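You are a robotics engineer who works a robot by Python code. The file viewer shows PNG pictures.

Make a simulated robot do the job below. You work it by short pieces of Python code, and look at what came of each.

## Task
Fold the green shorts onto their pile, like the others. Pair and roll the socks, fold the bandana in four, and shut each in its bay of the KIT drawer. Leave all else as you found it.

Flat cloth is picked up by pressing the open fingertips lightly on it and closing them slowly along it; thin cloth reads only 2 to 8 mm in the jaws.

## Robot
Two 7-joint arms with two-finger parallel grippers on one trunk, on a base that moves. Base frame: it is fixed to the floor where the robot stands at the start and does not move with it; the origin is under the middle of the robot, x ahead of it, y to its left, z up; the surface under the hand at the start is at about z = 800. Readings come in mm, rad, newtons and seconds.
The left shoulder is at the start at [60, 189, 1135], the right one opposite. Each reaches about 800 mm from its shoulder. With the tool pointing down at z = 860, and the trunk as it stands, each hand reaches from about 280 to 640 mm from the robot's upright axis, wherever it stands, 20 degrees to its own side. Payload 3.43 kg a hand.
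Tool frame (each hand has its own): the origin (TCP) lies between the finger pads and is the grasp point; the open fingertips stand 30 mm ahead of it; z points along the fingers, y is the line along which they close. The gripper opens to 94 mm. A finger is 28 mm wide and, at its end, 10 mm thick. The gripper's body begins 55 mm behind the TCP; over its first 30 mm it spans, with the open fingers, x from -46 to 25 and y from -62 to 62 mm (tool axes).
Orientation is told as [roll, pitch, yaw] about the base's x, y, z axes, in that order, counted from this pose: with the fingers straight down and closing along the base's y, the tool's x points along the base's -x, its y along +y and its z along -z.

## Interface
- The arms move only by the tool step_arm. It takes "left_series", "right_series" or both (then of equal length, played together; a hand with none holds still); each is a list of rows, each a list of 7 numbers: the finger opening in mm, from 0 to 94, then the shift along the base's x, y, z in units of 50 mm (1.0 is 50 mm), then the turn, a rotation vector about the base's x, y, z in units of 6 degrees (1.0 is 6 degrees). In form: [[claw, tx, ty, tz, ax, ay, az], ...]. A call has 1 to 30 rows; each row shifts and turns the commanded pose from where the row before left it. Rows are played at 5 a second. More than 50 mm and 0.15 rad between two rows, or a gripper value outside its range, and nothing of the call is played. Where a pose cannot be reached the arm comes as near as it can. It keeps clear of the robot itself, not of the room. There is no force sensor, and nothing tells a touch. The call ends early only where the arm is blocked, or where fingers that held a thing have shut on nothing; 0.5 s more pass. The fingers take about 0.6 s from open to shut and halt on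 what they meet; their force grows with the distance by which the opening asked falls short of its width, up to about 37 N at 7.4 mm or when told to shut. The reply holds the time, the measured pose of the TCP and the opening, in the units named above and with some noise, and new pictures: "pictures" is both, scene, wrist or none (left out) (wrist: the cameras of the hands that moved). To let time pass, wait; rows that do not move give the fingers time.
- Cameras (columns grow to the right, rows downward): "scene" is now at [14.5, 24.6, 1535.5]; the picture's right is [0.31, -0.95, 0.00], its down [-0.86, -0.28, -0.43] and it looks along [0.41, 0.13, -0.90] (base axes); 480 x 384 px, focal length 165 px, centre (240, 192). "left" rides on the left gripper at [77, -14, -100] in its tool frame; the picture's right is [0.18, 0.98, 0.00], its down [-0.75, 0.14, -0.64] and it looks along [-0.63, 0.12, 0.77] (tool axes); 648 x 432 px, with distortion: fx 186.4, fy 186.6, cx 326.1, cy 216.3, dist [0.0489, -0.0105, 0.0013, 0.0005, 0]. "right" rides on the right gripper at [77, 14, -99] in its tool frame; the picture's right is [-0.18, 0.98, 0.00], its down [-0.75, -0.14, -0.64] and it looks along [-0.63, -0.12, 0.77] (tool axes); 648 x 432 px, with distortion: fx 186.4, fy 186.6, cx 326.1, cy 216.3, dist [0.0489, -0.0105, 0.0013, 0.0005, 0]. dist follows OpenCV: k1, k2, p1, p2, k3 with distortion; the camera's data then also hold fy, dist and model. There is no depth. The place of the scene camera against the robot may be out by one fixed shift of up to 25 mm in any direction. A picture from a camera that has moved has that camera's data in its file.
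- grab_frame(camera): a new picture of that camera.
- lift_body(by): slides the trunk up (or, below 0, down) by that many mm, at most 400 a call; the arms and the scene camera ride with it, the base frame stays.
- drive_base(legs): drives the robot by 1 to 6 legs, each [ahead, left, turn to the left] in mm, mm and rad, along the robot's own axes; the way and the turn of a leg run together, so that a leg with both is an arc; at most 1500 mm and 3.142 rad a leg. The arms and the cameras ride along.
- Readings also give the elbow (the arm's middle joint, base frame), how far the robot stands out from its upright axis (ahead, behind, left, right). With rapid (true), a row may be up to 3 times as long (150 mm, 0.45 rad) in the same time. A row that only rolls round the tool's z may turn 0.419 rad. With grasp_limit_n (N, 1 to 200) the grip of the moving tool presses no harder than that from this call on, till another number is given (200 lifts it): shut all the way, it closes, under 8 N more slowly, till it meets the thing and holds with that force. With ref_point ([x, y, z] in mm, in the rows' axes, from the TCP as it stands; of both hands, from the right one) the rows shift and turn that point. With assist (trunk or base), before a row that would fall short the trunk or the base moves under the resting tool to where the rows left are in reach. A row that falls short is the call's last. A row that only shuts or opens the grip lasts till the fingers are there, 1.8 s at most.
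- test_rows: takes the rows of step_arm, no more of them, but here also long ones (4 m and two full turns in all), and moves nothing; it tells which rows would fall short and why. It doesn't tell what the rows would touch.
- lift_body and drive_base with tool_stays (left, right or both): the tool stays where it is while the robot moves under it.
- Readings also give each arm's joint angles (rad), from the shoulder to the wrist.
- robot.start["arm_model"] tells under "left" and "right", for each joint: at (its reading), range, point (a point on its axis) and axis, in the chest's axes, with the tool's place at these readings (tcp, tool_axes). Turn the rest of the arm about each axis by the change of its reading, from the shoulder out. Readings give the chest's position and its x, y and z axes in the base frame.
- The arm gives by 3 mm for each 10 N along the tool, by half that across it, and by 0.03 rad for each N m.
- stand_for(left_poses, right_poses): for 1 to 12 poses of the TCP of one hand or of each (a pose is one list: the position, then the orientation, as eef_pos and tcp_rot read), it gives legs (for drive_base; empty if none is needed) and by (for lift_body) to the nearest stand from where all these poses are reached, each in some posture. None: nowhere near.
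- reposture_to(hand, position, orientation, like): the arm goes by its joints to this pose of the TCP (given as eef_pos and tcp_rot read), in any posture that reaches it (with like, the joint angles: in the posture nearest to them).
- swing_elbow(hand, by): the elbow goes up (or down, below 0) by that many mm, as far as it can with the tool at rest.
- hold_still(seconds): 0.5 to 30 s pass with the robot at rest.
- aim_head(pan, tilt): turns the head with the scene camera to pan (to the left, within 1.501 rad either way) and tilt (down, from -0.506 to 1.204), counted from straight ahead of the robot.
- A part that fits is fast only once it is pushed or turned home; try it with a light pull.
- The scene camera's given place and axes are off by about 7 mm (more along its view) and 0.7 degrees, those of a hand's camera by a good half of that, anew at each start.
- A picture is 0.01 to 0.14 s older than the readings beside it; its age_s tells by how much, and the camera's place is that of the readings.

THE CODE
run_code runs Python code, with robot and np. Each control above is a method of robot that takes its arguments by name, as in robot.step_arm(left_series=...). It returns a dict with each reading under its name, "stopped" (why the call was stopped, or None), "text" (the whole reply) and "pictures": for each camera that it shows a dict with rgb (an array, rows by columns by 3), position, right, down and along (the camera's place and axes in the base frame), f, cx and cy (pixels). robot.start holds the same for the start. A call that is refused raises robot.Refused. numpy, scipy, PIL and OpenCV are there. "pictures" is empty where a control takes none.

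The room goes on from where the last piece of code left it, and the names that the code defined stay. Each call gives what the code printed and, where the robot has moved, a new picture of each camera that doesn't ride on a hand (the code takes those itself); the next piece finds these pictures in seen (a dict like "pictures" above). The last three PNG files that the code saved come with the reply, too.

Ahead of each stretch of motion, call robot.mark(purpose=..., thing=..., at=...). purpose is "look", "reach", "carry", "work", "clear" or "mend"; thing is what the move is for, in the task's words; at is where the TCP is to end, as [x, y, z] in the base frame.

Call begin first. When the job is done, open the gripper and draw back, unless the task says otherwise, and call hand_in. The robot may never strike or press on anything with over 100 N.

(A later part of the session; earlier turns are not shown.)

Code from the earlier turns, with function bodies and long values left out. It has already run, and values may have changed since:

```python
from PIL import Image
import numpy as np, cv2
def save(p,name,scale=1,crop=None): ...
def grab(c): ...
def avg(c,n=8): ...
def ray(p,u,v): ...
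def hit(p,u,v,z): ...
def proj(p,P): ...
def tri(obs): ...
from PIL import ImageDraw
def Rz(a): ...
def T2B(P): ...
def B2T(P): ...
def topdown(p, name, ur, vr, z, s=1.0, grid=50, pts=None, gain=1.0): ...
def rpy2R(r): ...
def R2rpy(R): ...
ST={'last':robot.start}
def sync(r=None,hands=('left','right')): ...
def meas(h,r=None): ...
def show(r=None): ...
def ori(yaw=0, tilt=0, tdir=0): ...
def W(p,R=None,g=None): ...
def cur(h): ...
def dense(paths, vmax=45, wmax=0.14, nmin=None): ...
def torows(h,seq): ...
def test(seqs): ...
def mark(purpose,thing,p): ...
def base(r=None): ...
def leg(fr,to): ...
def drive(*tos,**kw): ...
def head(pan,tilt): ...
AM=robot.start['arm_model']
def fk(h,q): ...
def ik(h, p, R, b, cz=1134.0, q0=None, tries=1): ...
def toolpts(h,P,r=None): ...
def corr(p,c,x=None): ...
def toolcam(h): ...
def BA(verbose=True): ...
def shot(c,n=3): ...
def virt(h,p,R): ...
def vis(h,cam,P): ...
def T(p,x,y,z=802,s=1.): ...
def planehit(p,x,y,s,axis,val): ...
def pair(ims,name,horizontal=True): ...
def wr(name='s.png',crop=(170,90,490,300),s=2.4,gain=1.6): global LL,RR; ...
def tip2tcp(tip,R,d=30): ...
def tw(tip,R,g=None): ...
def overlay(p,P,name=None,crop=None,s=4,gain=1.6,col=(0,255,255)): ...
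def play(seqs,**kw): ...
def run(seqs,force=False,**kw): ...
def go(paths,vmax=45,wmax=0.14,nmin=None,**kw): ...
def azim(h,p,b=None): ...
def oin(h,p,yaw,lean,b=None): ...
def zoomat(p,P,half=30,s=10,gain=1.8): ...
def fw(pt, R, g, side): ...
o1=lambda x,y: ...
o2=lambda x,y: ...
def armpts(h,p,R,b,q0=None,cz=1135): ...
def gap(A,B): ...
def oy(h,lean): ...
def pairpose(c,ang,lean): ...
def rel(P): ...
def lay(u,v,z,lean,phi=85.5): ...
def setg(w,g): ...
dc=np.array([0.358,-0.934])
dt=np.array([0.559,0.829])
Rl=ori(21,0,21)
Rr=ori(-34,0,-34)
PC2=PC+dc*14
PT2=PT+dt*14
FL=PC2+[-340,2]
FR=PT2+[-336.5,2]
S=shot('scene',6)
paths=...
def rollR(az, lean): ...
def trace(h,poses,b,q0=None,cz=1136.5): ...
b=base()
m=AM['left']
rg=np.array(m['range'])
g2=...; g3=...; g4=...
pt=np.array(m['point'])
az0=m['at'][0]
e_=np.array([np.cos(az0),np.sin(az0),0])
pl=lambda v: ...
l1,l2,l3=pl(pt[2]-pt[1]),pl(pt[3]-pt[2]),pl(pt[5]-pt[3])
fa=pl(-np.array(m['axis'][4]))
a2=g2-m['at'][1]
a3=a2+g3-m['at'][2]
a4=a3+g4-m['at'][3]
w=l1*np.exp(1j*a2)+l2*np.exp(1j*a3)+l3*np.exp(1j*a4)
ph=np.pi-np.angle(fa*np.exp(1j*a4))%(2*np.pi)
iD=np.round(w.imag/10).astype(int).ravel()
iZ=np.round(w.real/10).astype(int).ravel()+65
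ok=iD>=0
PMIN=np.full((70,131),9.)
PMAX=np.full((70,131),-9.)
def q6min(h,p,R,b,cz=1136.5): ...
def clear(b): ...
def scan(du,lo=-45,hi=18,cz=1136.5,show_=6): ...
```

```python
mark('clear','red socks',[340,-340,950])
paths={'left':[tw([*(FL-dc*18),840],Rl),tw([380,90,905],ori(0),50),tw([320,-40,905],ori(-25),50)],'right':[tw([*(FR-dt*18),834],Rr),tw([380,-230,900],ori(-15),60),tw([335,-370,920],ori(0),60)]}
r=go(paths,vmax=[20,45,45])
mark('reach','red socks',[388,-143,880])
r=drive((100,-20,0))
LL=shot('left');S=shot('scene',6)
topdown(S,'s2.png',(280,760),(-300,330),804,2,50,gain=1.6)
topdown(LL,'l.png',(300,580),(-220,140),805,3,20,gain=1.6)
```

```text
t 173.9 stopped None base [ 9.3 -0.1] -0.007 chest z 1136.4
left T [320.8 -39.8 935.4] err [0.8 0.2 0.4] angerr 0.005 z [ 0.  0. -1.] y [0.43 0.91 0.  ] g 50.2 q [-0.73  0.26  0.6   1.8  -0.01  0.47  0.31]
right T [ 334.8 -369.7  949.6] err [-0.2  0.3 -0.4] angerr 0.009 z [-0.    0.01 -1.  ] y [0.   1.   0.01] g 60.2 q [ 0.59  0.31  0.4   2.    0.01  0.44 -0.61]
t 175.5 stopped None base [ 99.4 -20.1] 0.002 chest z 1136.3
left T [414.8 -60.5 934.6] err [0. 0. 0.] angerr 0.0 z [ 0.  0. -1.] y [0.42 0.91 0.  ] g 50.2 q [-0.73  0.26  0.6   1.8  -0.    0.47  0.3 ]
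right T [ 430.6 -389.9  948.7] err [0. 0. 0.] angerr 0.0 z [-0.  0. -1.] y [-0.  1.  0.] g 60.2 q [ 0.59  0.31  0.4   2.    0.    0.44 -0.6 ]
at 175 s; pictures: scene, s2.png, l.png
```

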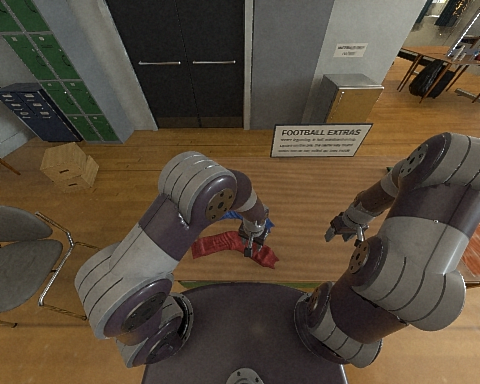

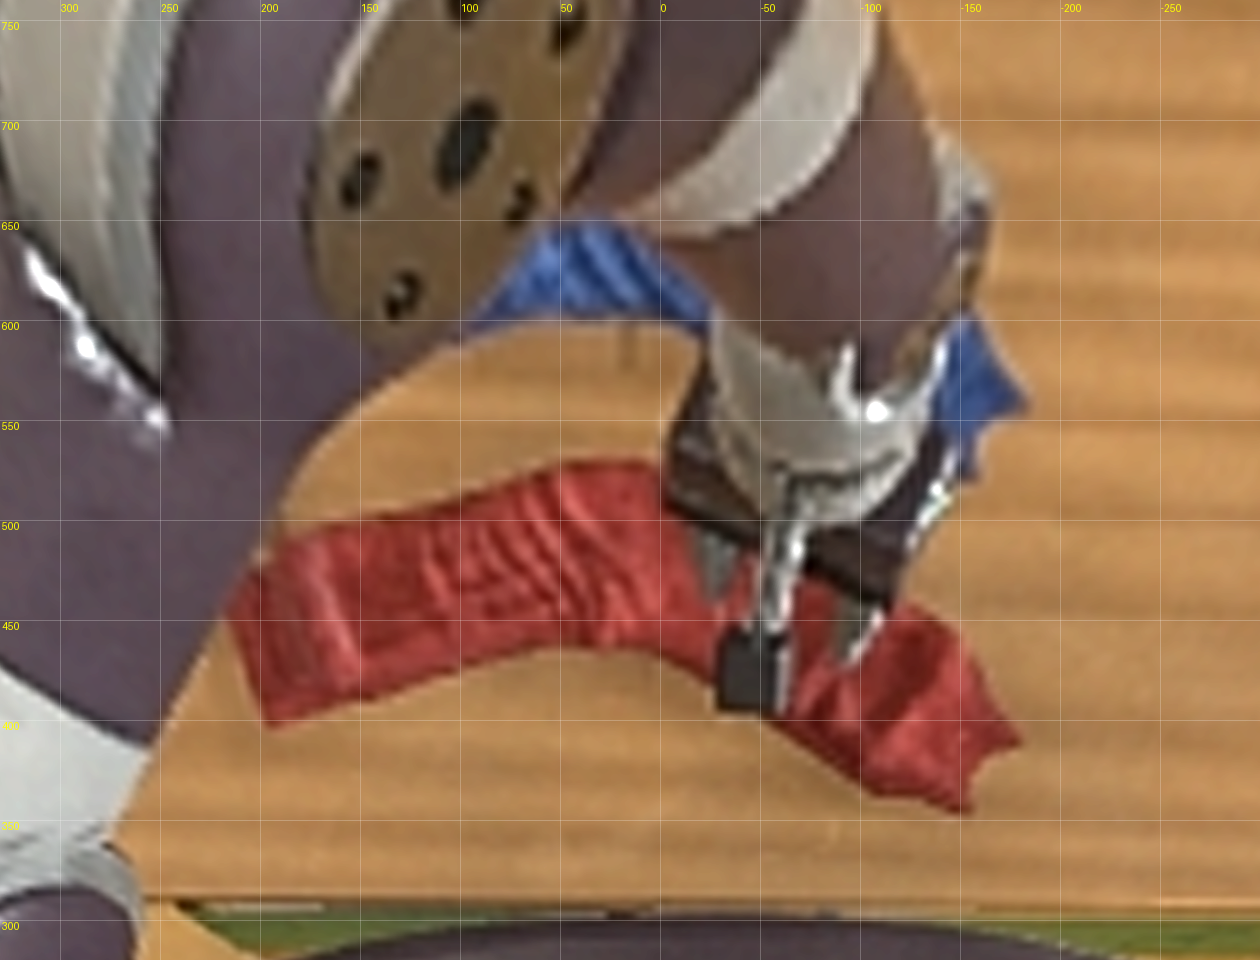

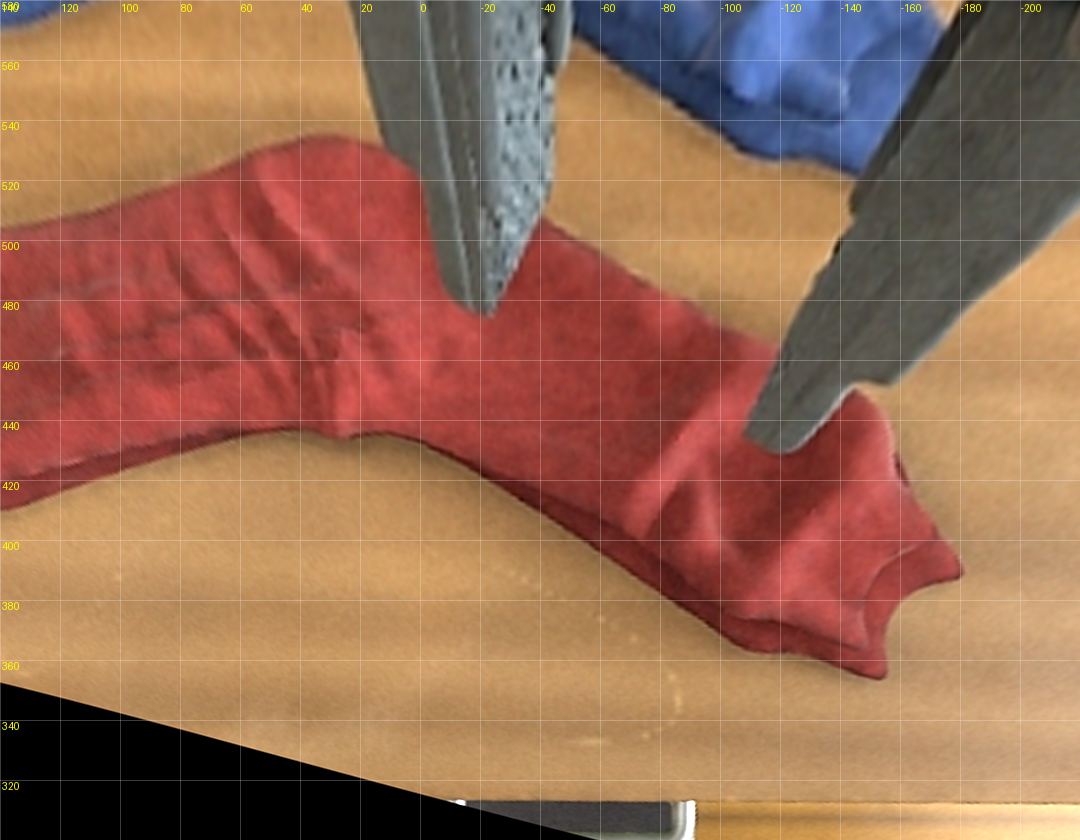

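```python
ZL=801.4
def dirv(az): return np.array([np.cos(np.radians(az)),np.sin(np.radians(az))])
def rear(P,z,az,lean,g): return fw([*P,ZL+z],rollR(az,lean),g,-1)
def mid(P,z,az,lean,g=None): return tw([*P,ZL+z],rollR(az,lean),g)
def lw(name='s.png',crop=(190,90,470,300),s=3.5,gain=1.9):
    global LL
    LL=shot('left',3);return overlay(LL,None,name,crop,s,gain)
O=np.array([371.5,-167]);az=57;e=dirv(az)
mark('reach','red socks',[*(O+e*26),830])
r=go({'left':[rear(O-2*e,40,az,6,56),rear(O-2*e,10,az,6,56),rear(O-2*e,-1,az,6,56)]},vmax=[40,20,6])
a=lw(None,s=2.7)
mark('work','red socks',[*(O+e*45),830])
r=go({'left':[rear(O+14*e,-1,az,7,38),rear(O+28*e,-0.5,az,9,22)]},nmin=[3,3])
b_=lw(None,s=2.7);pair([a,b_],'s.png')
```

```text
t 177.1 stopped None base [ 99.4 -20.1] 0.002 chest z 1136.5
left T [ 382.  -148.3  835.3] err [-1.9 -0.4  2.1] angerr 0.004 z [ 0.06  0.08 -0.99] y [0.54 0.83 0.1 ] g 57.0 q [-1.01  0.65  0.62  1.48 -0.22  0.44  0.63]
right T [ 428.6 -389.4  949.8] err [-1.9  0.6  1.1] angerr 0.003 z [-0.  0. -1.] y [-0.  1.  0.] g 60.2 q [ 0.59  0.3   0.4   2.    0.    0.44 -0.59]
t 178.8 stopped None base [ 99.4 -20.1] 0.002 chest z 1136.3
left T [ 388.  -138.1  834.5] err [-2.1  0.2  2.2] angerr 0.007 z [ 0.08  0.13 -0.99] y [0.54 0.83 0.15] g 20.8 q [-1.    0.65  0.63  1.48 -0.32  0.46  0.71]
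right T [ 428.6 -389.6  949.6] err [-2.   0.4  0.9] angerr 0.003 z [-0.  0. -1.] y [-0.  1.  0.] g 60.2 q [ 0.59  0.3   0.4   2.    0.    0.44 -0.59]
at 179 s; pictures: scene, s.png
```

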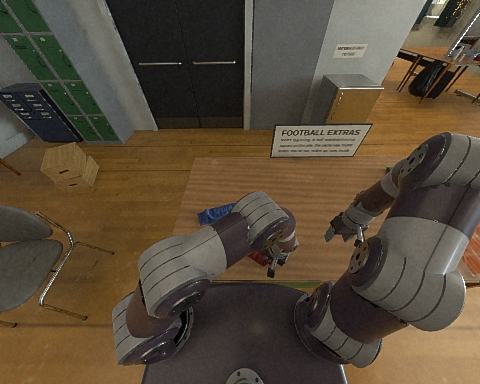

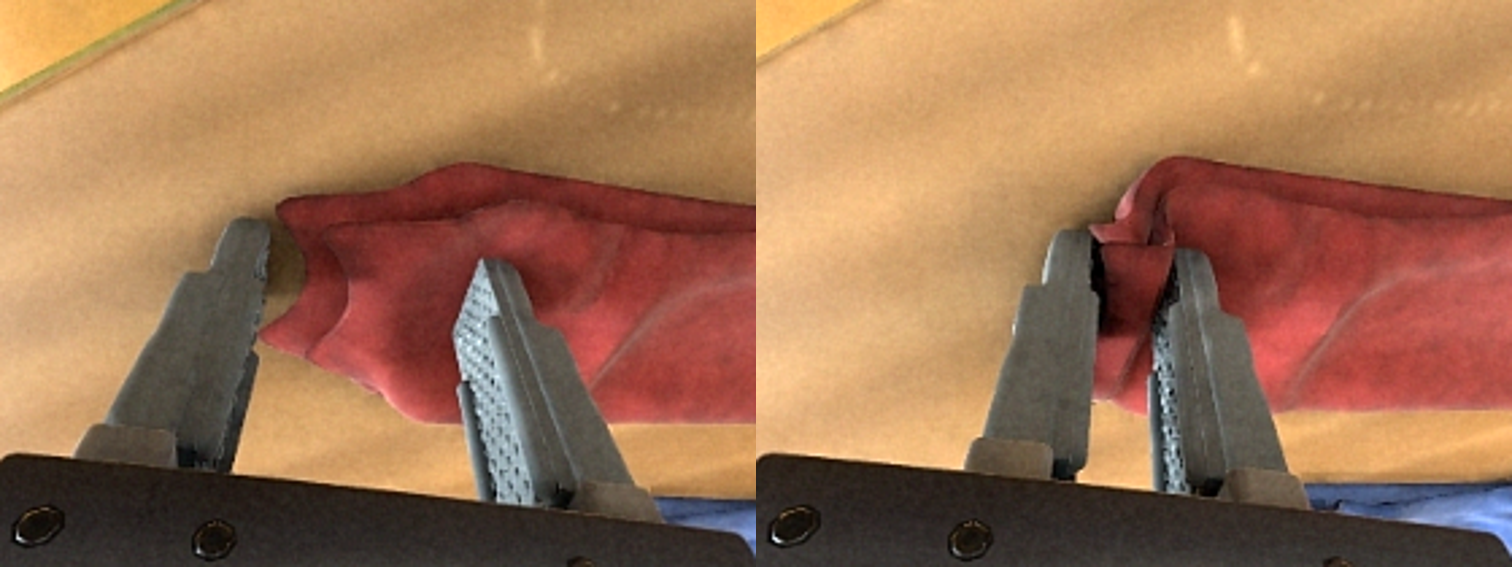

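```python
r=go({'left':[rear(O+45*e,0.5,az,9,0)]*2},nmin=[4,2])
mark('work','red socks',[*(O+e*135),840])
r=go({'left':[mid(O+54*e,20,az,0),mid(O+78*e,33,az,-15),mid(O+103*e,26,az,-30),mid(O+116*e,16,az,-40)]},vmax=15,wmax=0.12)
a=lw(None,(150,40,500,320),2.2);RR=shot('right');b_=overlay(RR,None,None,(400,60,648,260),3.08,1.8);pair([a,b_],'s.png')
```

```text
t 180.1 stopped None base [ 99.4 -20.2] 0.002 chest z 1136.4
left T [ 392.  -133.8  834.4] err [-1.4 -0.6  2.9] angerr 0.004 z [ 0.08  0.13 -0.99] y [0.54 0.83 0.15] g 6.5 q [-0.99  0.65  0.64  1.48 -0.32  0.46  0.71]
right T [ 428.3 -389.7  949.7] err [-2.3  0.3  1. ] angerr 0.003 z [-0.  0. -1.] y [-0.  1.  0.] g 60.2 q [ 0.59  0.3   0.4   2.    0.    0.44 -0.59]
t 182.5 stopped None base [ 99.4 -20.2] 0.002 chest z 1136.6
left T [444.6 -53.1 840.8] err [-0.6  0.5  0.4] angerr 0.001 z [-0.35 -0.54 -0.77] y [ 0.42  0.64 -0.64] g 4.3 q [-0.3   0.58  0.95  1.27  0.97  0.84 -1.13]
right T [ 429.3 -389.3  949.7] err [-1.3  0.6  1. ] angerr 0.001 z [-0.  0. -1.] y [-0.  1.  0.] g 60.2 q [ 0.59  0.3   0.4   2.    0.    0.44 -0.6 ]
at 183 s; pictures: scene, s.png
```

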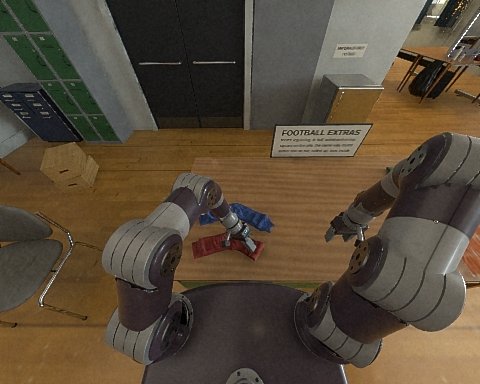

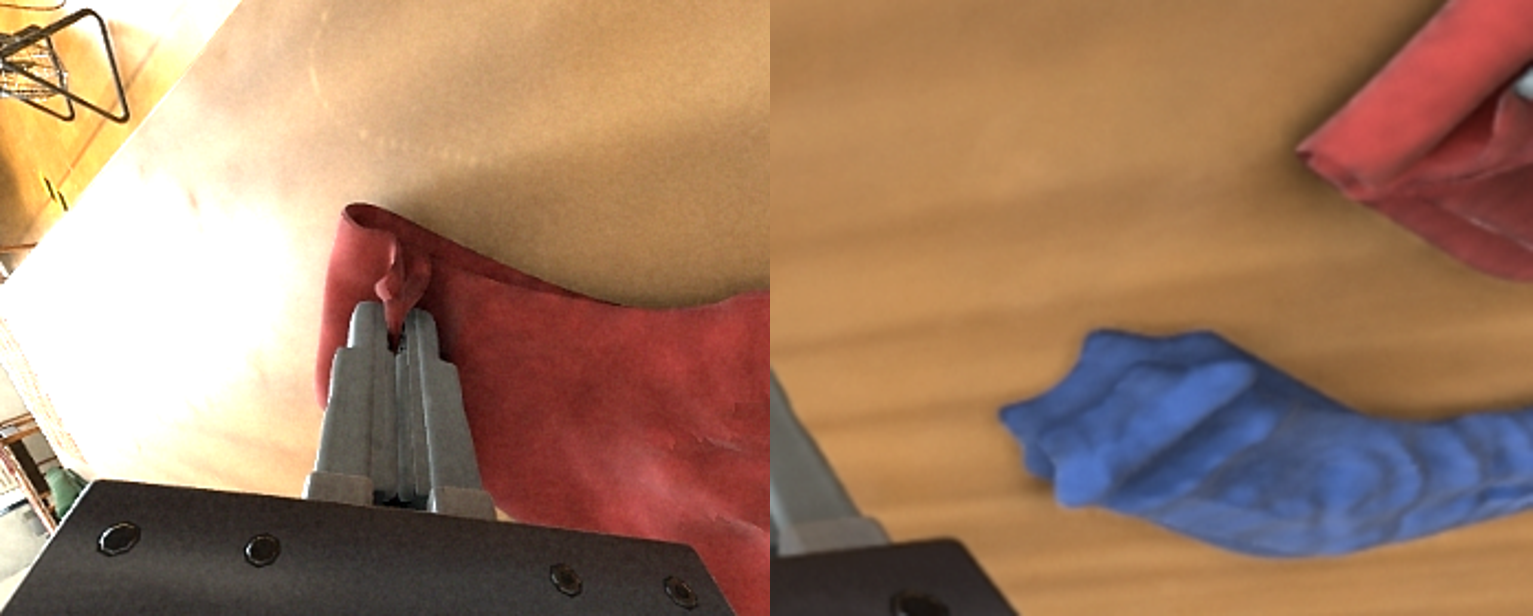

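```python
def release(az,g=24,back=28):
    p,R,g0=cur('left');w=ST['last']['left_gripper_width']
    p1=p-R[:,1]*(g-w)/2*0.8
    return [W(p1,R,g),W(p1-R[:,2]*back+[0,0,6],R,g)]
mark('clear','red socks',[*(O+e*95),880])
r=go({'left':release(az)+[mid(O+112*e,62,az,-12,40),mid(O+92*e,52,az,6,46)]},vmax=[20,15,30,30],nmin=[2,2,1,1])
def sockmap(p,O,az,name,sr=(-20,280),tr=(-90,90),z=8,s=3.2,gain=1.9):
    # s along the sock (to the right in the picture), t across (far side up)
    e=dirv(az);n=np.array([e[1],-e[0]])
    ss=sr[1]-(np.arange(int((sr[1]-sr[0])*s))+.5)/s;tt=tr[1]-(np.arange(int((tr[1]-tr[0])*s))+.5)/s
    Tt,Ss=np.meshgrid(tt,ss,indexing='ij');P=np.concatenate([O+Ss[...,None]*e+Tt[...,None]*n,np.full(Ss.shape+(1,),ZL+z)],-1)
    q=proj(p,T2B(P)).astype(np.float32);im=cv2.remap(p['rgb'],q[...,0]-.5,q[...,1]-.5,cv2.INTER_CUBIC)
    im=Image.fromarray(np.clip(im*float(gain),0,255).astype(np.uint8));d_=ImageDraw.Draw(im,'RGBA')
    for a in range(int(np.ceil(sr[0]/20))*20,sr[1]+1,20): x=(sr[1]-a)*s;d_.line([(x,0),(x,im.height)],fill=(255,255,255,60));d_.text((x+1,1),str(a),fill=(255,255,0,255))
    for a in range(int(np.ceil(tr[0]/20))*20,tr[1]+1,20): y=(tr[1]-a)*s;d_.line([(0,y),(im.width,y)],fill=(255,255,255,60));d_.text((1,y+1),str(a),fill=(255,255,0,255))
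    if name: im.save(name)
    return im
a=lw(None,(150,40,500,320),2.06);b_=sockmap(LL,O,az,None,(20,280));pair([a,b_],'s.png')
```

```text
t 186.5 stopped None base [ 99.4 -20.2] 0.002 chest z 1136.5
left T [417.8 -91.3 883.9] err [-2.1  1.2  0.7] angerr 0.001 z [ 0.06  0.09 -0.99] y [0.54 0.83 0.1 ] g 46.7 q [-0.84  0.44  0.67  1.61 -0.23  0.46  0.48]
right T [ 429.1 -389.8  949.4] err [-1.4  0.2  0.7] angerr 0.001 z [-0.  0. -1.] y [-0.  1.  0.] g 60.2 q [ 0.59  0.31  0.4   2.    0.    0.44 -0.6 ]
at 187 s; pictures: scene, s.png
```

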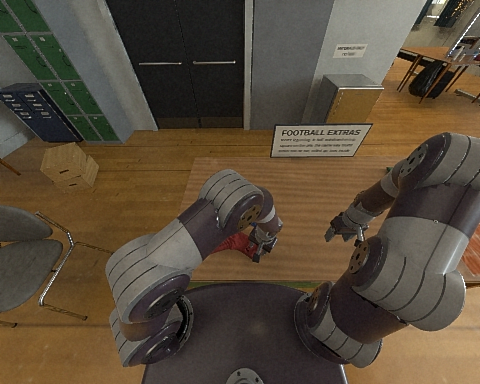

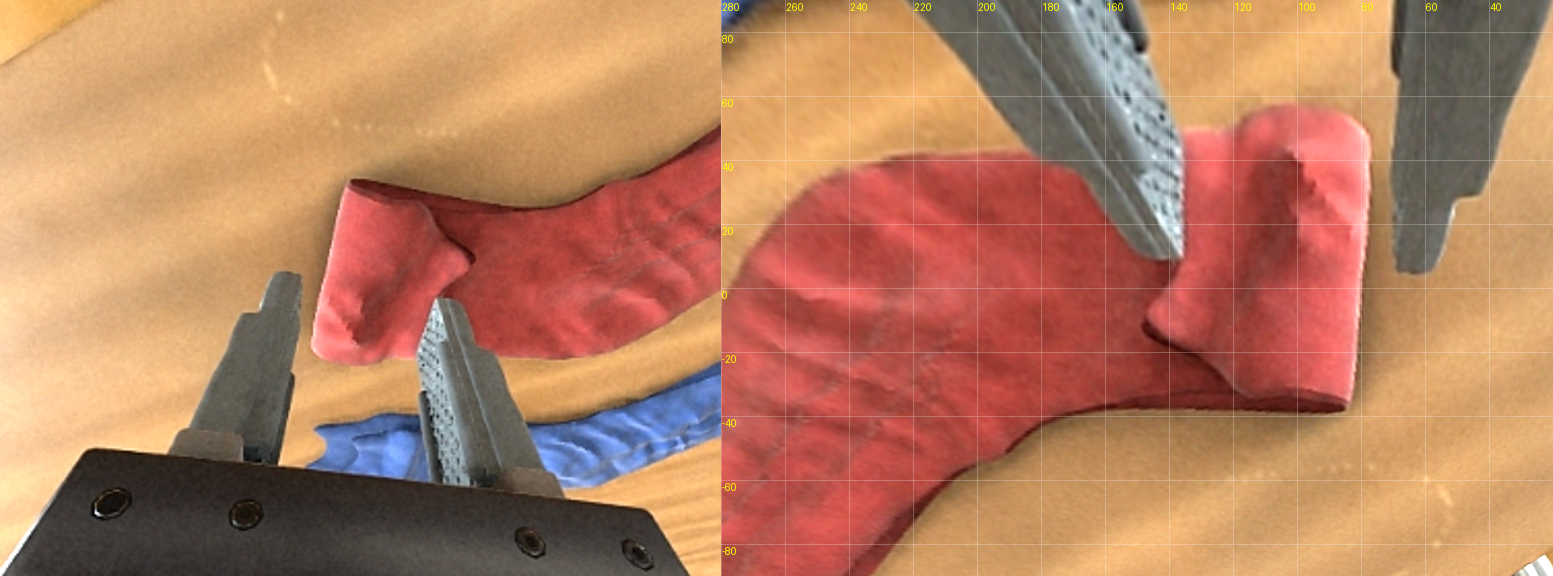

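```python
def nrm(az): e=dirv(az);return np.array([e[1],-e[0]])
def pinch(P,az,bite,thick,thing,look=True,gap=5):
    # P: point on the bundle's rear edge
    e=dirv(az);g=bite+gap;l=min(22,np.degrees(np.arcsin(min(thick/g,.9))))
    mark('reach',thing,[*(P+e*bite/2),835])
    go({'left':[rear(P-gap*e,thick+14,az,l,g),rear(P-gap*e,0,az,l,g)]},vmax=[25,8])
    mark('work',thing,[*(P+e*bite*.8),835])
    w2=max(thick*1.6,14);l2=l+2
    A=rear(P+e*((g-w2)*0.85-gap),max(0,thick-w2*np.sin(np.radians(l2))-3),az,l2,w2)
    B=W(A[0]+A[1][:,1]*2,A[1],0)
    r=go({'left':[A,B,B]},nmin=[int(np.ceil((g-w2)/6)),3,2])
    p,R,_=cur('left');return p+30*R[:,2],l2
tip,l2=pinch(O+80*e+6*nrm(az),az,32,8,'red socks')
print((tip[:2]-O)@e,tip[2]-ZL)
a=lw(None,(150,40,500,320),2.1)
Oc=O+6*nrm(az)
r=go({'left':[mid(Oc+113*e,24,az,2),mid(Oc+136*e,38,az,-14),mid(Oc+160*e,33,az,-30),mid(Oc+172*e,23,az,-42)]},vmax=15,wmax=0.12)
b_=lw(None,(150,40,500,320),2.1);pair([a,b_],'s.png')
```

```text
t 187.8 stopped None base [ 99.4 -20.1] 0.002 chest z 1136.8
left T [421.4 -96.3 837.1] err [-2.3  1.4  2.4] angerr 0.002 z [ 0.12  0.18 -0.98] y [0.53 0.82 0.22] g 36.5 q [-0.9   0.59  0.72  1.46 -0.46  0.48  0.75]
right T [ 428.8 -389.7  949.6] err [-1.7  0.3  0.9] angerr 0.003 z [-0.  0. -1.] y [-0.  1.  0.] g 60.2 q [ 0.59  0.31  0.4   2.    0.    0.43 -0.59]
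t 194.9 stopped None base [ 99.4 -20.2] 0.002 chest z 1136.6
left T [426.3 -89.4 837.1] err [-2.3  0.6  2.9] angerr 0.001 z [ 0.14  0.21 -0.97] y [0.53 0.81 0.25] g 7.6 q [-0.9   0.59  0.73  1.45 -0.51  0.51  0.78]
right T [ 428.9 -389.6  949.6] err [-1.7  0.4  0.9] angerr 0.003 z [-0.  0. -1.] y [-0.  1.  0.] g 60.2 q [ 0.59  0.31  0.4   2.    0.    0.44 -0.59]
103.26384415365064 3.7492076504001943
t 197.5 stopped None base [ 99.4 -20.2] 0.002 chest z 1136.6
left T [478.9  -7.3 848.4] err [-2.2  1.9  1.7] angerr 0.005 z [-0.36 -0.56 -0.75] y [ 0.41  0.63 -0.67] g 7.0 q [-0.15  0.69  0.79  1.27  0.85  0.94 -1.14]
right T [ 428.8 -389.6  949.6] err [-1.8  0.4  0.9] angerr 0.003 z [-0.  0. -1.] y [-0.  1.  0.] g 60.2 q [ 0.59  0.3   0.4   2.    0.    0.43 -0.6 ]
at 198 s; pictures: scene, s.png
```

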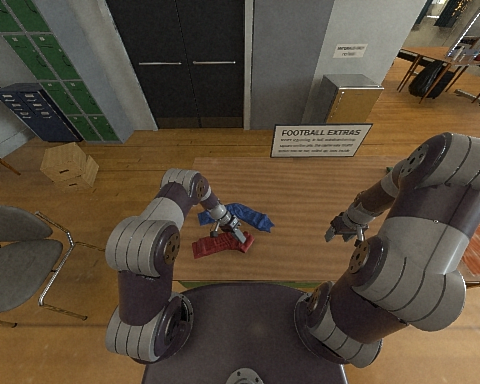

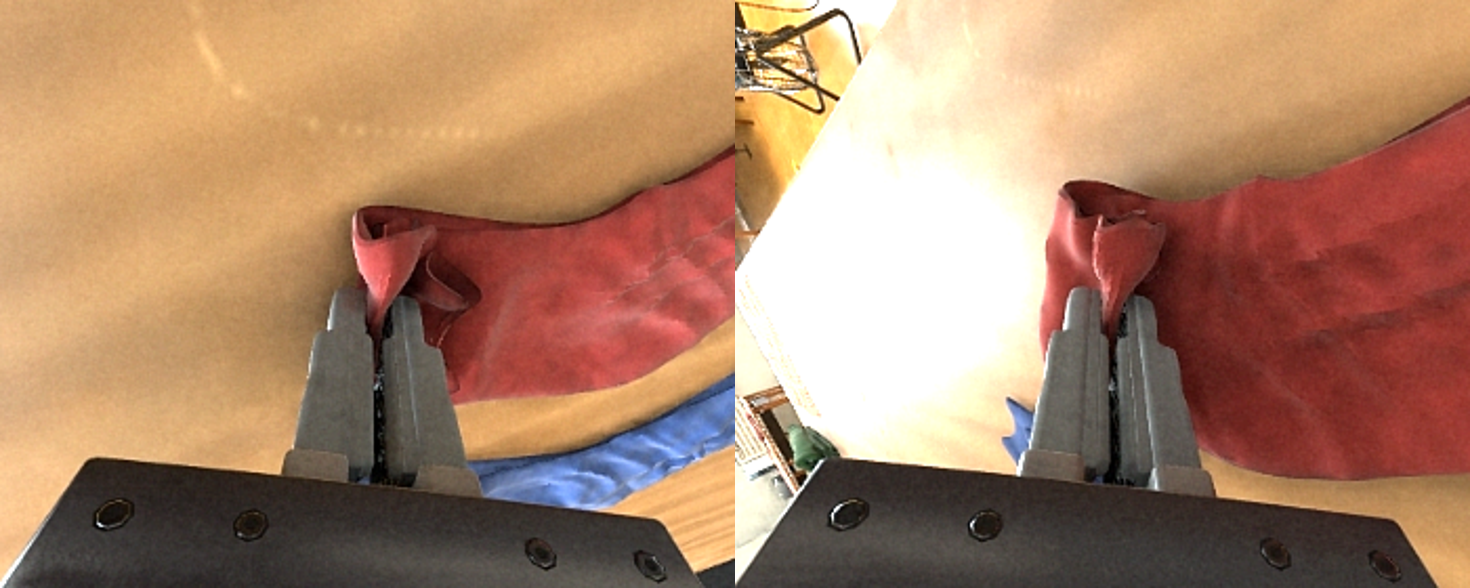

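```python
mark('clear','red socks',[*(Oc+e*155),885])
r=go({'left':release(az,26)+[mid(Oc+172*e,68,az,-12,44),mid(Oc+150*e,58,az+4,8,46)]},vmax=[20,15,30,30],nmin=[2,2,1,1])
a=lw(None,(150,40,500,320),2.06);b_=sockmap(LL,O,az,None,(80,340),(-110,70));pair([a,b_],'s.png')
```

```text
t 200.4 stopped None base [ 99.4 -20.1] 0.002 chest z 1139.1
left T [453.5 -47.3 889.4] err [-2.7  0.8  0.3] angerr 0.006 z [ 0.07  0.12 -0.99] y [0.48 0.86 0.14] g 47.0 q [-0.71  0.53  0.48  1.75 -0.34  0.42  0.52]
right T [ 429.  -389.9  949.5] err [-1.6  0.   0.8] angerr 0.001 z [-0.  0. -1.] y [-0.  1.  0.] g 60.2 q [ 0.59  0.26  0.49  1.95  0.    0.44 -0.59]
at 200 s; pictures: scene, s.png
```

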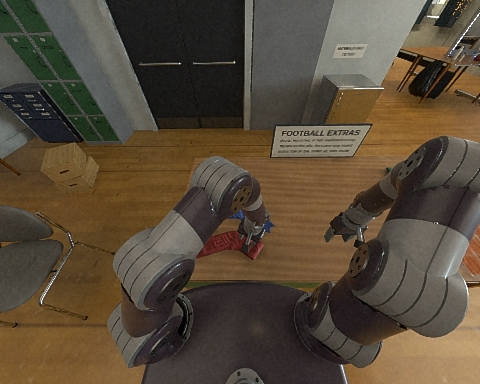

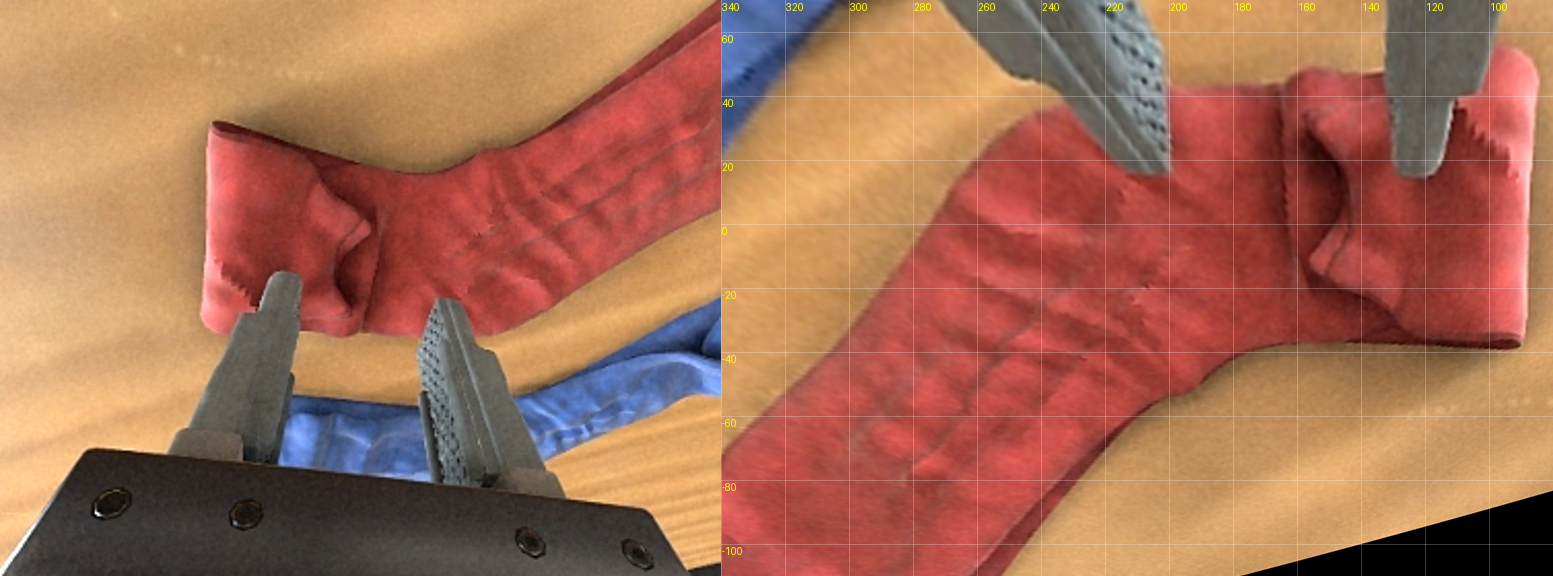

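```python
def pinch(P,az,bite,thick,thing,gap=5,purpose=None):
    e=dirv(az);g=bite+gap;l=min(22,np.degrees(np.arcsin(min(thick/g,.9))))
    mark(purpose or 'reach',thing,[*(P+e*bite/2),835])
    w2=max(thick*1.6,14);l2=l+2
    A=rear(P+e*((g-w2)*0.85-gap),max(0,thick-w2*np.sin(np.radians(l2))-3),az,l2,w2)
    B=W(A[0]+A[1][:,1]*2,A[1],0)
    go({'left':[rear(P-gap*e,thick+14,az,l,g),rear(P-gap*e,0.5,az,l,g)]},vmax=[25,8])
    mark(purpose or 'work',thing,[*(P+e*bite*.8),835])
    r=go({'left':[A,B,W(B[0]+[0,0,.3],B[1],0)]},nmin=[int(np.ceil((g-w2)/6)),3,1])
    p,R,_=cur('left');return p+30*R[:,2],l2
def arc(P0_,az0,P1,az1,h,zl,l1=-40):
    out=[]
    for f,zf,lf in ((0.1,0.62,0.0),(0.36,1.0,0.3),(0.68,0.9,0.7),(1.0,None,1.0)):
        out.append(mid(P0_+(P1-P0_)*f,zl if zf is None else max(h*zf,zl if f>.5 else 0),az0+(az1-az0)*f,2+(l1-2)*lf))
    return out
def flatten(P1,az,zt,g=40,fwd=8):
    e=dirv(az)
    return [rear(P1+e*(fwd*.4),zt+6,az,-26,g*.6),rear(P1+e*fwd,zt,az,-8,g)]
n=nrm(az)
tip,l2=pinch(O+88*e+6*n,az,32,8,'red socks',purpose='mend')
P1=O+197*e+0*n;az1=66
r=go({'left':arc(tip[:2],az,P1,az1,42,22,-38)},vmax=15,wmax=0.12)
a=lw(None,(150,40,500,320),2.1)
r=go({'left':flatten(P1,az1,13)},vmax=10,nmin=[2,3])
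b_=lw(None,(150,40,500,320),2.1);pair([a,b_],'s.png')
```

```text
t 202.0 stopped None base [ 99.4 -20.2] 0.002 chest z 1139.2
left T [425.6 -89.9 837.1] err [-2.5  1.   1.9] angerr 0.006 z [ 0.12  0.18 -0.98] y [0.53 0.82 0.21] g 37.0 q [-0.88  0.68  0.55  1.59 -0.5   0.43  0.78]
right T [ 428.9 -389.6  949.6] err [-1.7  0.4  0.9] angerr 0.003 z [-0.  0. -1.] y [-0.  1.  0.] g 60.2 q [ 0.59  0.26  0.49  1.95  0.    0.44 -0.59]
t 208.6 stopped None base [ 99.4 -20.2] 0.002 chest z 1139.1
left T [430.1 -83.  837. ] err [-2.9  0.2  2.5] angerr 0.004 z [ 0.14  0.21 -0.97] y [0.52 0.81 0.25] g 7.3 q [-0.88  0.68  0.56  1.58 -0.57  0.46  0.84]
right T [ 428.8 -389.6  949.7] err [-1.8  0.4  1. ] angerr 0.003 z [-0.  0. -1.] y [-0.  1.  0.] g 60.2 q [ 0.59  0.26  0.49  1.95  0.    0.44 -0.59]
t 211.3 stopped None base [ 99.4 -20.1] 0.002 chest z 1139.2
left T [483.5  16.2 848.1] err [-2.8  1.1  1.1] angerr 0.004 z [-0.25 -0.56 -0.79] y [ 0.32  0.72 -0.61] g 7.0 q [-0.1   0.67  0.72  1.46  0.95  0.8  -1.17]
right T [ 429.2 -389.2  949.5] err [-1.4  0.8  0.8] angerr 0.001 z [-0.  0. -1.] y [-0.  1.  0.] g 60.2 q [ 0.59  0.26  0.49  1.95  0.    0.44 -0.6 ]
t 212.8 stopped None base [ 99.4 -20.1] 0.002 chest z 1139.2
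left T [489.3  28.6 842. ] err [-2.5  1.2  0.7] angerr 0.005 z [-0.06 -0.13 -0.99] y [ 0.4   0.9  -0.14] g 40.5 q [-0.32  0.62  0.57  1.69  0.47  0.32 -0.55]
right T [ 429.1 -389.9  949.3] err [-1.5  0.1  0.6] angerr 0.001 z [-0.  0. -1.] y [-0.  1.  0.] g 60.2 q [ 0.59  0.26  0.49  1.95  0.    0.44 -0.6 ]
at 213 s; pictures: scene, s.png
```

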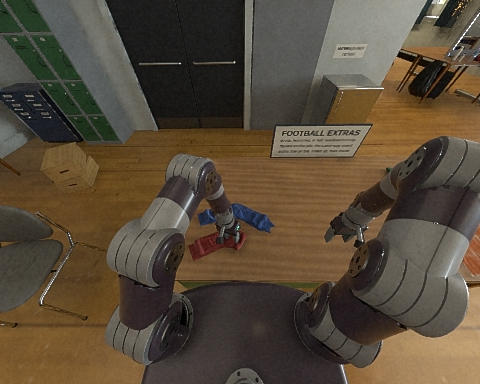

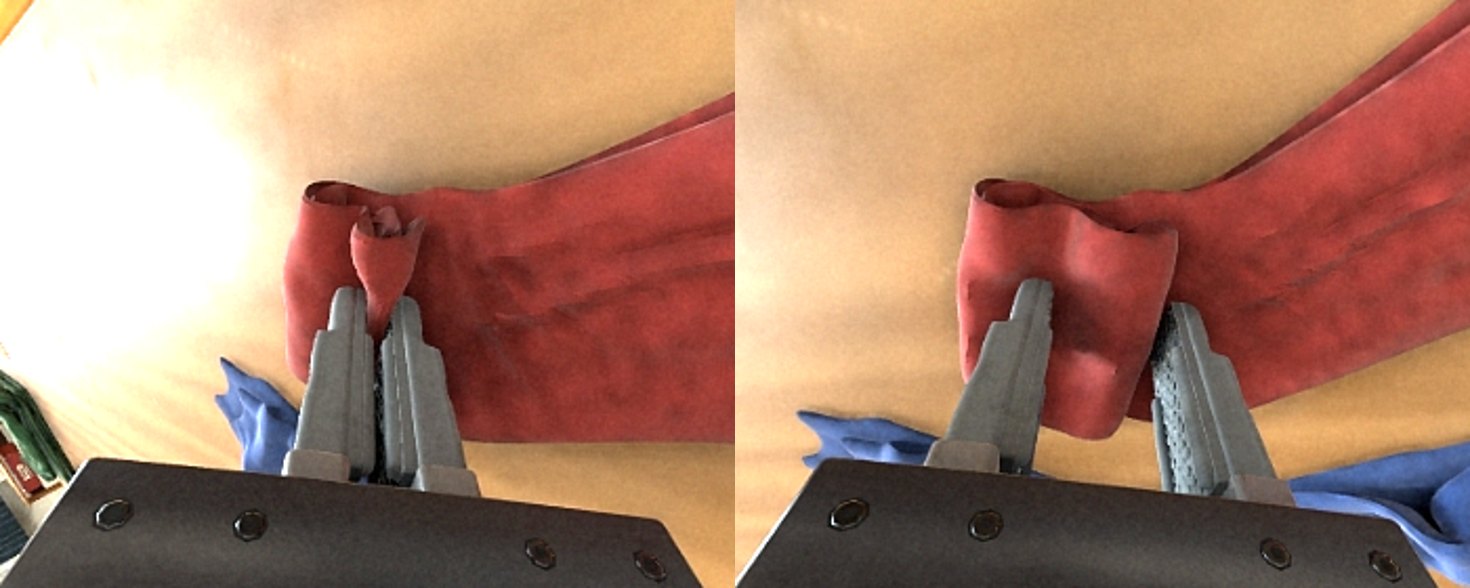

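```python
e1=dirv(az1)
mark('clear','red socks',[*(P1-e1*20),885])
r=go({'left':[rear(P1+e1*8,16,az1,-6,54),rear(P1+e1*4,40,az1,-3,54),mid(P1-e1*15,60,az1+2,8,46)]},vmax=[10,14,30],nmin=[2,2,1])
a=lw(None,(150,40,500,320),2.06);b_=sockmap(LL,O,az,None,(80,340),(-110,70),z=10);pair([a,b_],'s.png')
```

```text
t 215.5 stopped None base [ 99.4 -20.1] 0.002 chest z 1139.2
left T [468.5 -18.6 891.1] err [-2.6  0.7 -0. ] angerr 0.003 z [ 0.05  0.13 -0.99] y [0.37 0.92 0.14] g 46.4 q [-0.62  0.54  0.44  1.79 -0.34  0.42  0.55]
right T [ 429.1 -389.5  949.4] err [-1.4  0.5  0.7] angerr 0.001 z [-0.  0. -1.] y [-0.  1.  0.] g 60.2 q [ 0.59  0.26  0.49  1.95  0.    0.44 -0.6 ]
at 216 s; pictures: scene, s.png
```

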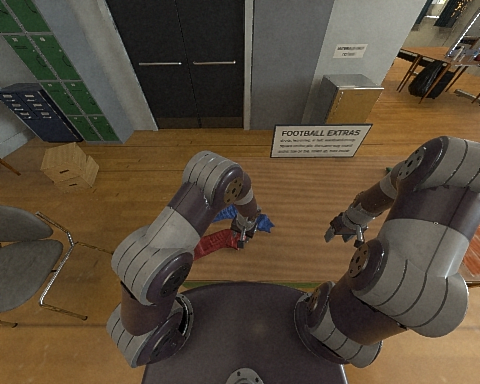

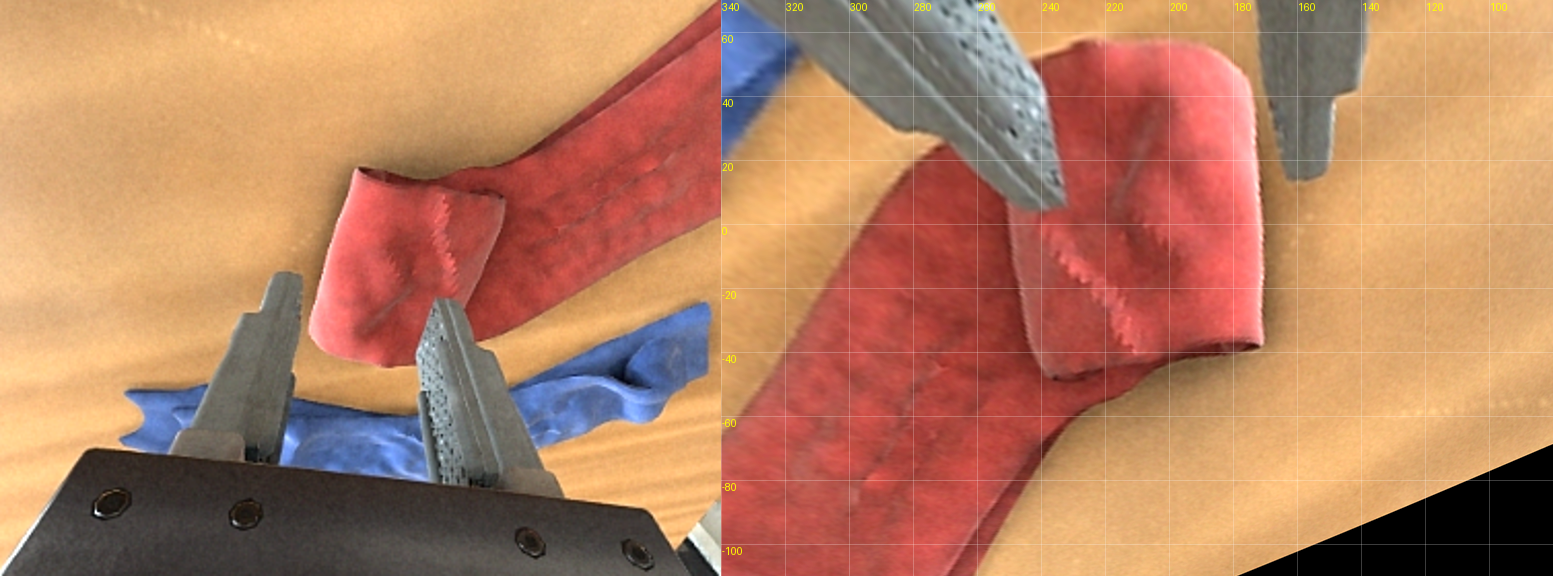

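```python
S=shot('scene',6)
pair([topdown(LL,None,(340,600),(-80,260),808,2.3,20,gain=1.8),topdown(S,None,(340,600),(-80,260),806,2.3,20,gain=1.6)],'l.png')
```

```text
at 216 s; pictures: l.png
```

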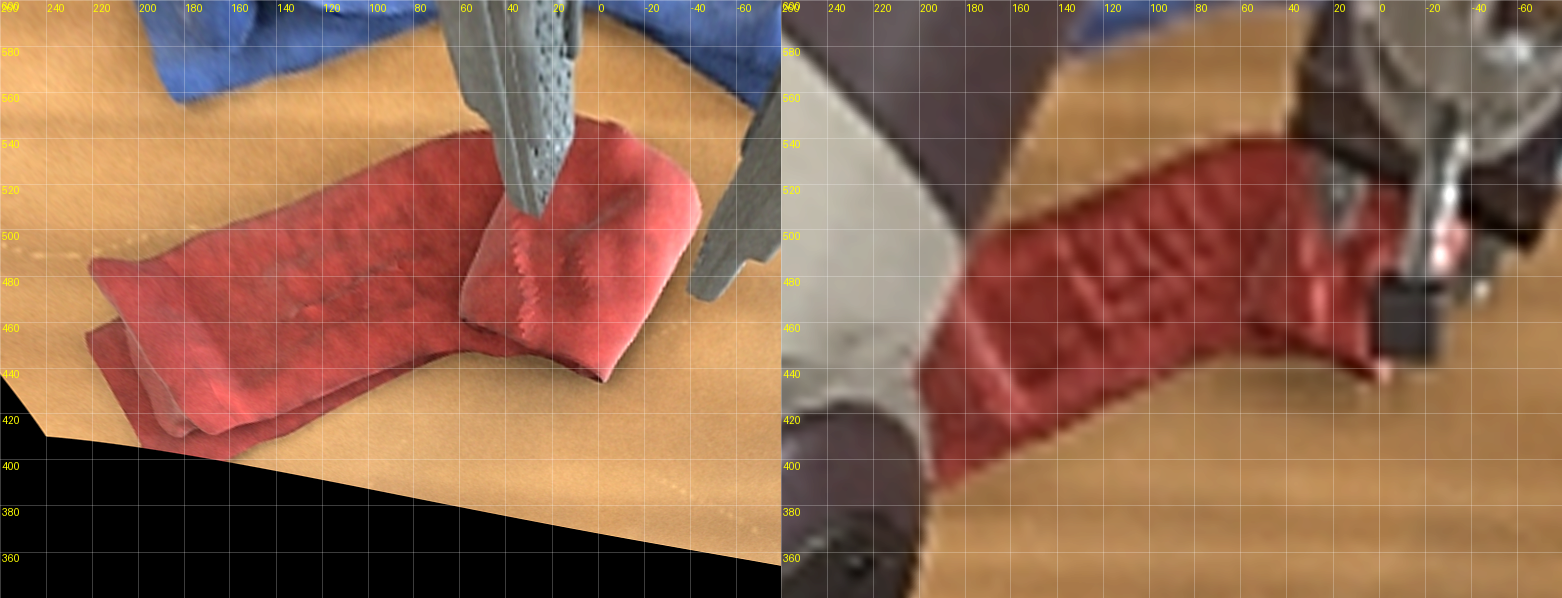

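```python
az=61
tip,l2=pinch(np.array([471,-23.]),az,34,10,'red socks')
P1=np.array([481,103.]);az1=121
a=lw(None,(150,40,500,320),2.1)
mark('work','red socks',[*P1,850])
r=go({'left':arc(tip[:2],az,P1,az1,54,26,-36)},vmax=15,wmax=0.12)
b_=lw(None,(150,40,500,320),2.1);pair([a,b_],'s.png')
topdown(LL,'l.png',(340,600),(-80,260),812,2.3,20,gain=1.8)
```

```text
t 216.8 stopped None base [ 99.4 -20.1] 0.002 chest z 1139.3
left T [470.4 -17.  838.3] err [-3.5  0.6  2.4] angerr 0.003 z [ 0.12  0.22 -0.97] y [0.47 0.85 0.25] g 39.4 q [-0.68  0.66  0.56  1.65 -0.69  0.4   0.83]
right T [ 428.8 -389.7  949.6] err [-1.7  0.3  0.9] angerr 0.001 z [-0.  0. -1.] y [-0.  1.  0.] g 60.2 q [ 0.59  0.26  0.49  1.95  0.    0.44 -0.6 ]
t 218.6 stopped None base [ 99.4 -20.2] 0.002 chest z 1139.4
left T [474.3 -10.2 838.8] err [-4.2 -0.7  3.1] angerr 0.008 z [ 0.15  0.25 -0.96] y [0.46 0.84 0.29] g 8.4 q [-0.68  0.64  0.59  1.63 -0.76  0.43  0.9 ]
right T [ 428.5 -389.8  949.4] err [-2.1  0.1  0.7] angerr 0.003 z [-0.  0. -1.] y [-0.  1.  0.] g 60.2 q [ 0.59  0.26  0.49  1.95  0.    0.44 -0.6 ]
t 221.9 stopped None base [ 99.4 -20.1] 0.002 chest z 1138.3
left T [468.5 119.1 851.9] err [-3.4  0.9  0.2] angerr 0.001 z [ 0.3  -0.5  -0.81] y [-0.42  0.69 -0.59] g 8.1 q [ 0.22  0.14  1.3   1.58  1.72  0.6  -1.36]
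right T [ 429.3 -389.   949.6] err [-1.2  0.9  0.9] angerr 0.001 z [-0.  0. -1.] y [-0.  1.  0.] g 60.2 q [ 0.59  0.28  0.45  1.97  0.    0.44 -0.6 ]
at 222 s; pictures: scene, s.png, l.png
```

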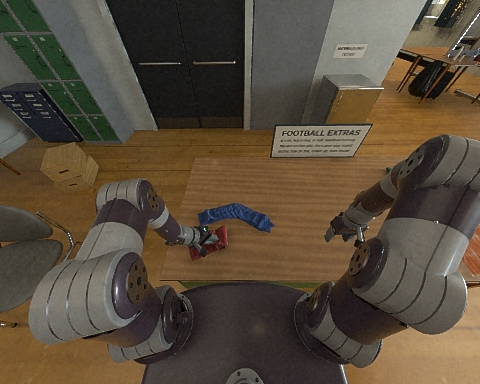

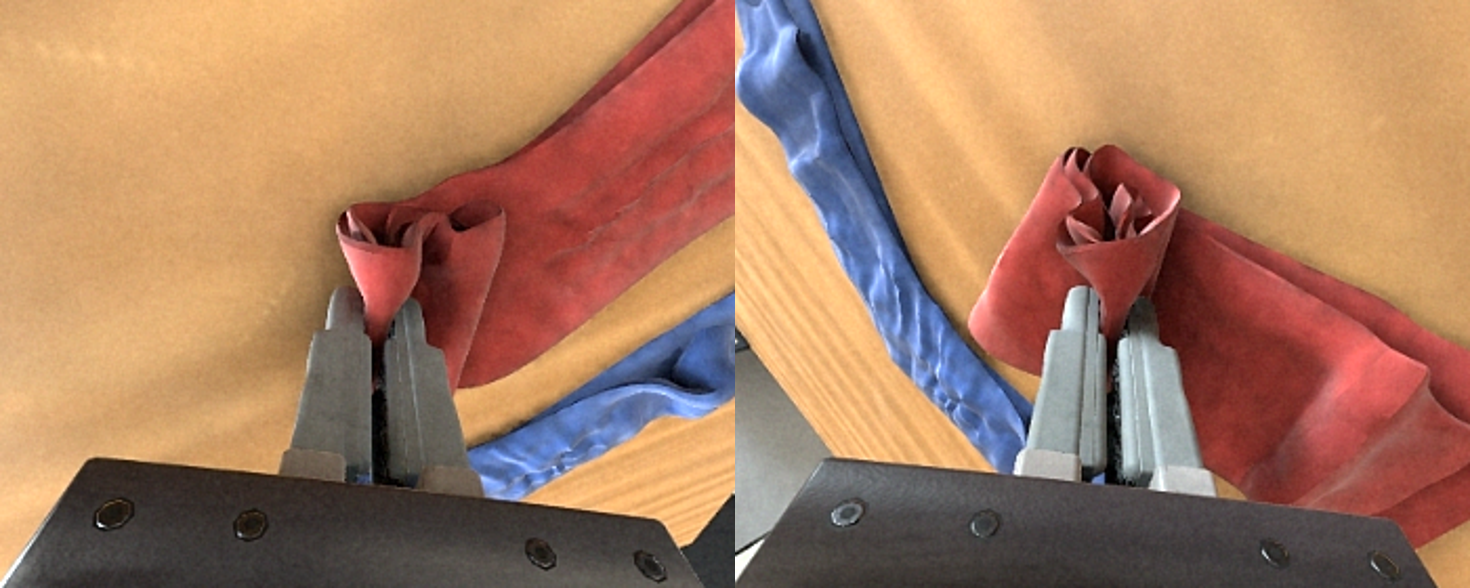

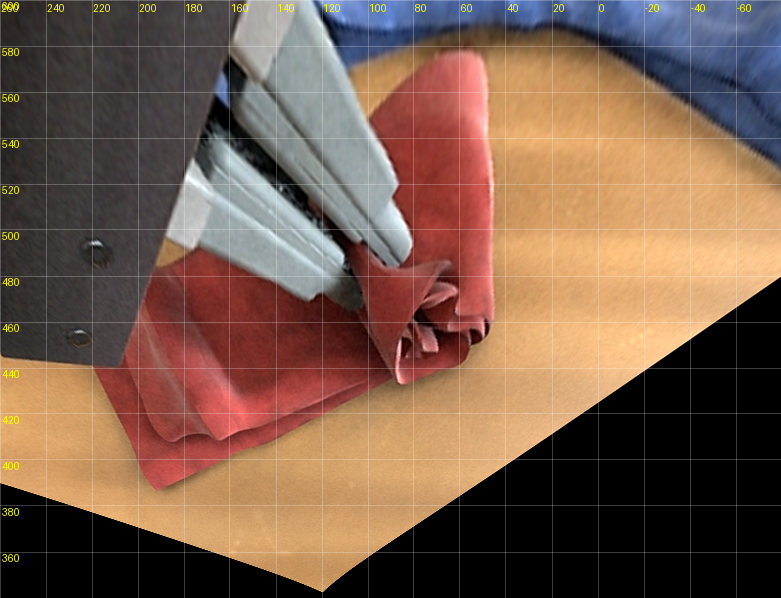

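```python
P1=np.array([472,111.]);az1=119;e1=dirv(az1)
r=go({'left':[mid(P1,24,az1,-36)]+flatten(P1,az1,15,44,5)},vmax=10,nmin=[1,2,3])
a=lw(None,(150,40,500,320),2.1)
mark('clear','red socks',[490,75,890])
r=go({'left':[rear(P1+e1*5,18,az1,-6,56),rear(P1+e1*2,42,az1,-3,56),mid(np.array([488,82.]),64,100,8,50)]},vmax=[10,14,30],nmin=[2,2,1])
b_=lw(None,(150,40,500,320),2.1);pair([a,b_],'s.png')
topdown(LL,'l.png',(360,600),(-20,260),814,3,20,gain=1.8)
```

```text
t 224.3 stopped None base [ 99.4 -20.2] 0.002 chest z 1138.3
left T [453.8 138.3 844.4] err [-3.2  0.2  1.4] angerr 0.007 z [ 0.07 -0.12 -0.99] y [-0.48  0.86 -0.14] g 43.7 q [-0.02  0.38  0.8   1.87  1.47  0.12 -0.93]
right T [ 429.2 -389.4  949.4] err [-1.4  0.6  0.7] angerr 0.003 z [-0.  0. -1.] y [-0.  1.  0.] g 60.2 q [ 0.59  0.28  0.45  1.97  0.    0.44 -0.6 ]
t 226.9 stopped None base [ 99.4 -20.1] 0.002 chest z 1136.5
left T [485.2  78.1 895.7] err [-3.5  0.2  0.6] angerr 0.002 z [-0.03  0.14 -0.99] y [-0.17  0.98  0.14] g 49.7 q [-0.34  0.59  0.27  1.96 -0.31  0.4   0.81]
right T [ 429.5 -389.6  949.2] err [-1.1  0.3  0.5] angerr 0.001 z [-0.  0. -1.] y [-0.  1.  0.] g 60.2 q [ 0.59  0.32  0.37  2.02  0.    0.43 -0.6 ]
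at 227 s; pictures: scene, s.png, l.png
```

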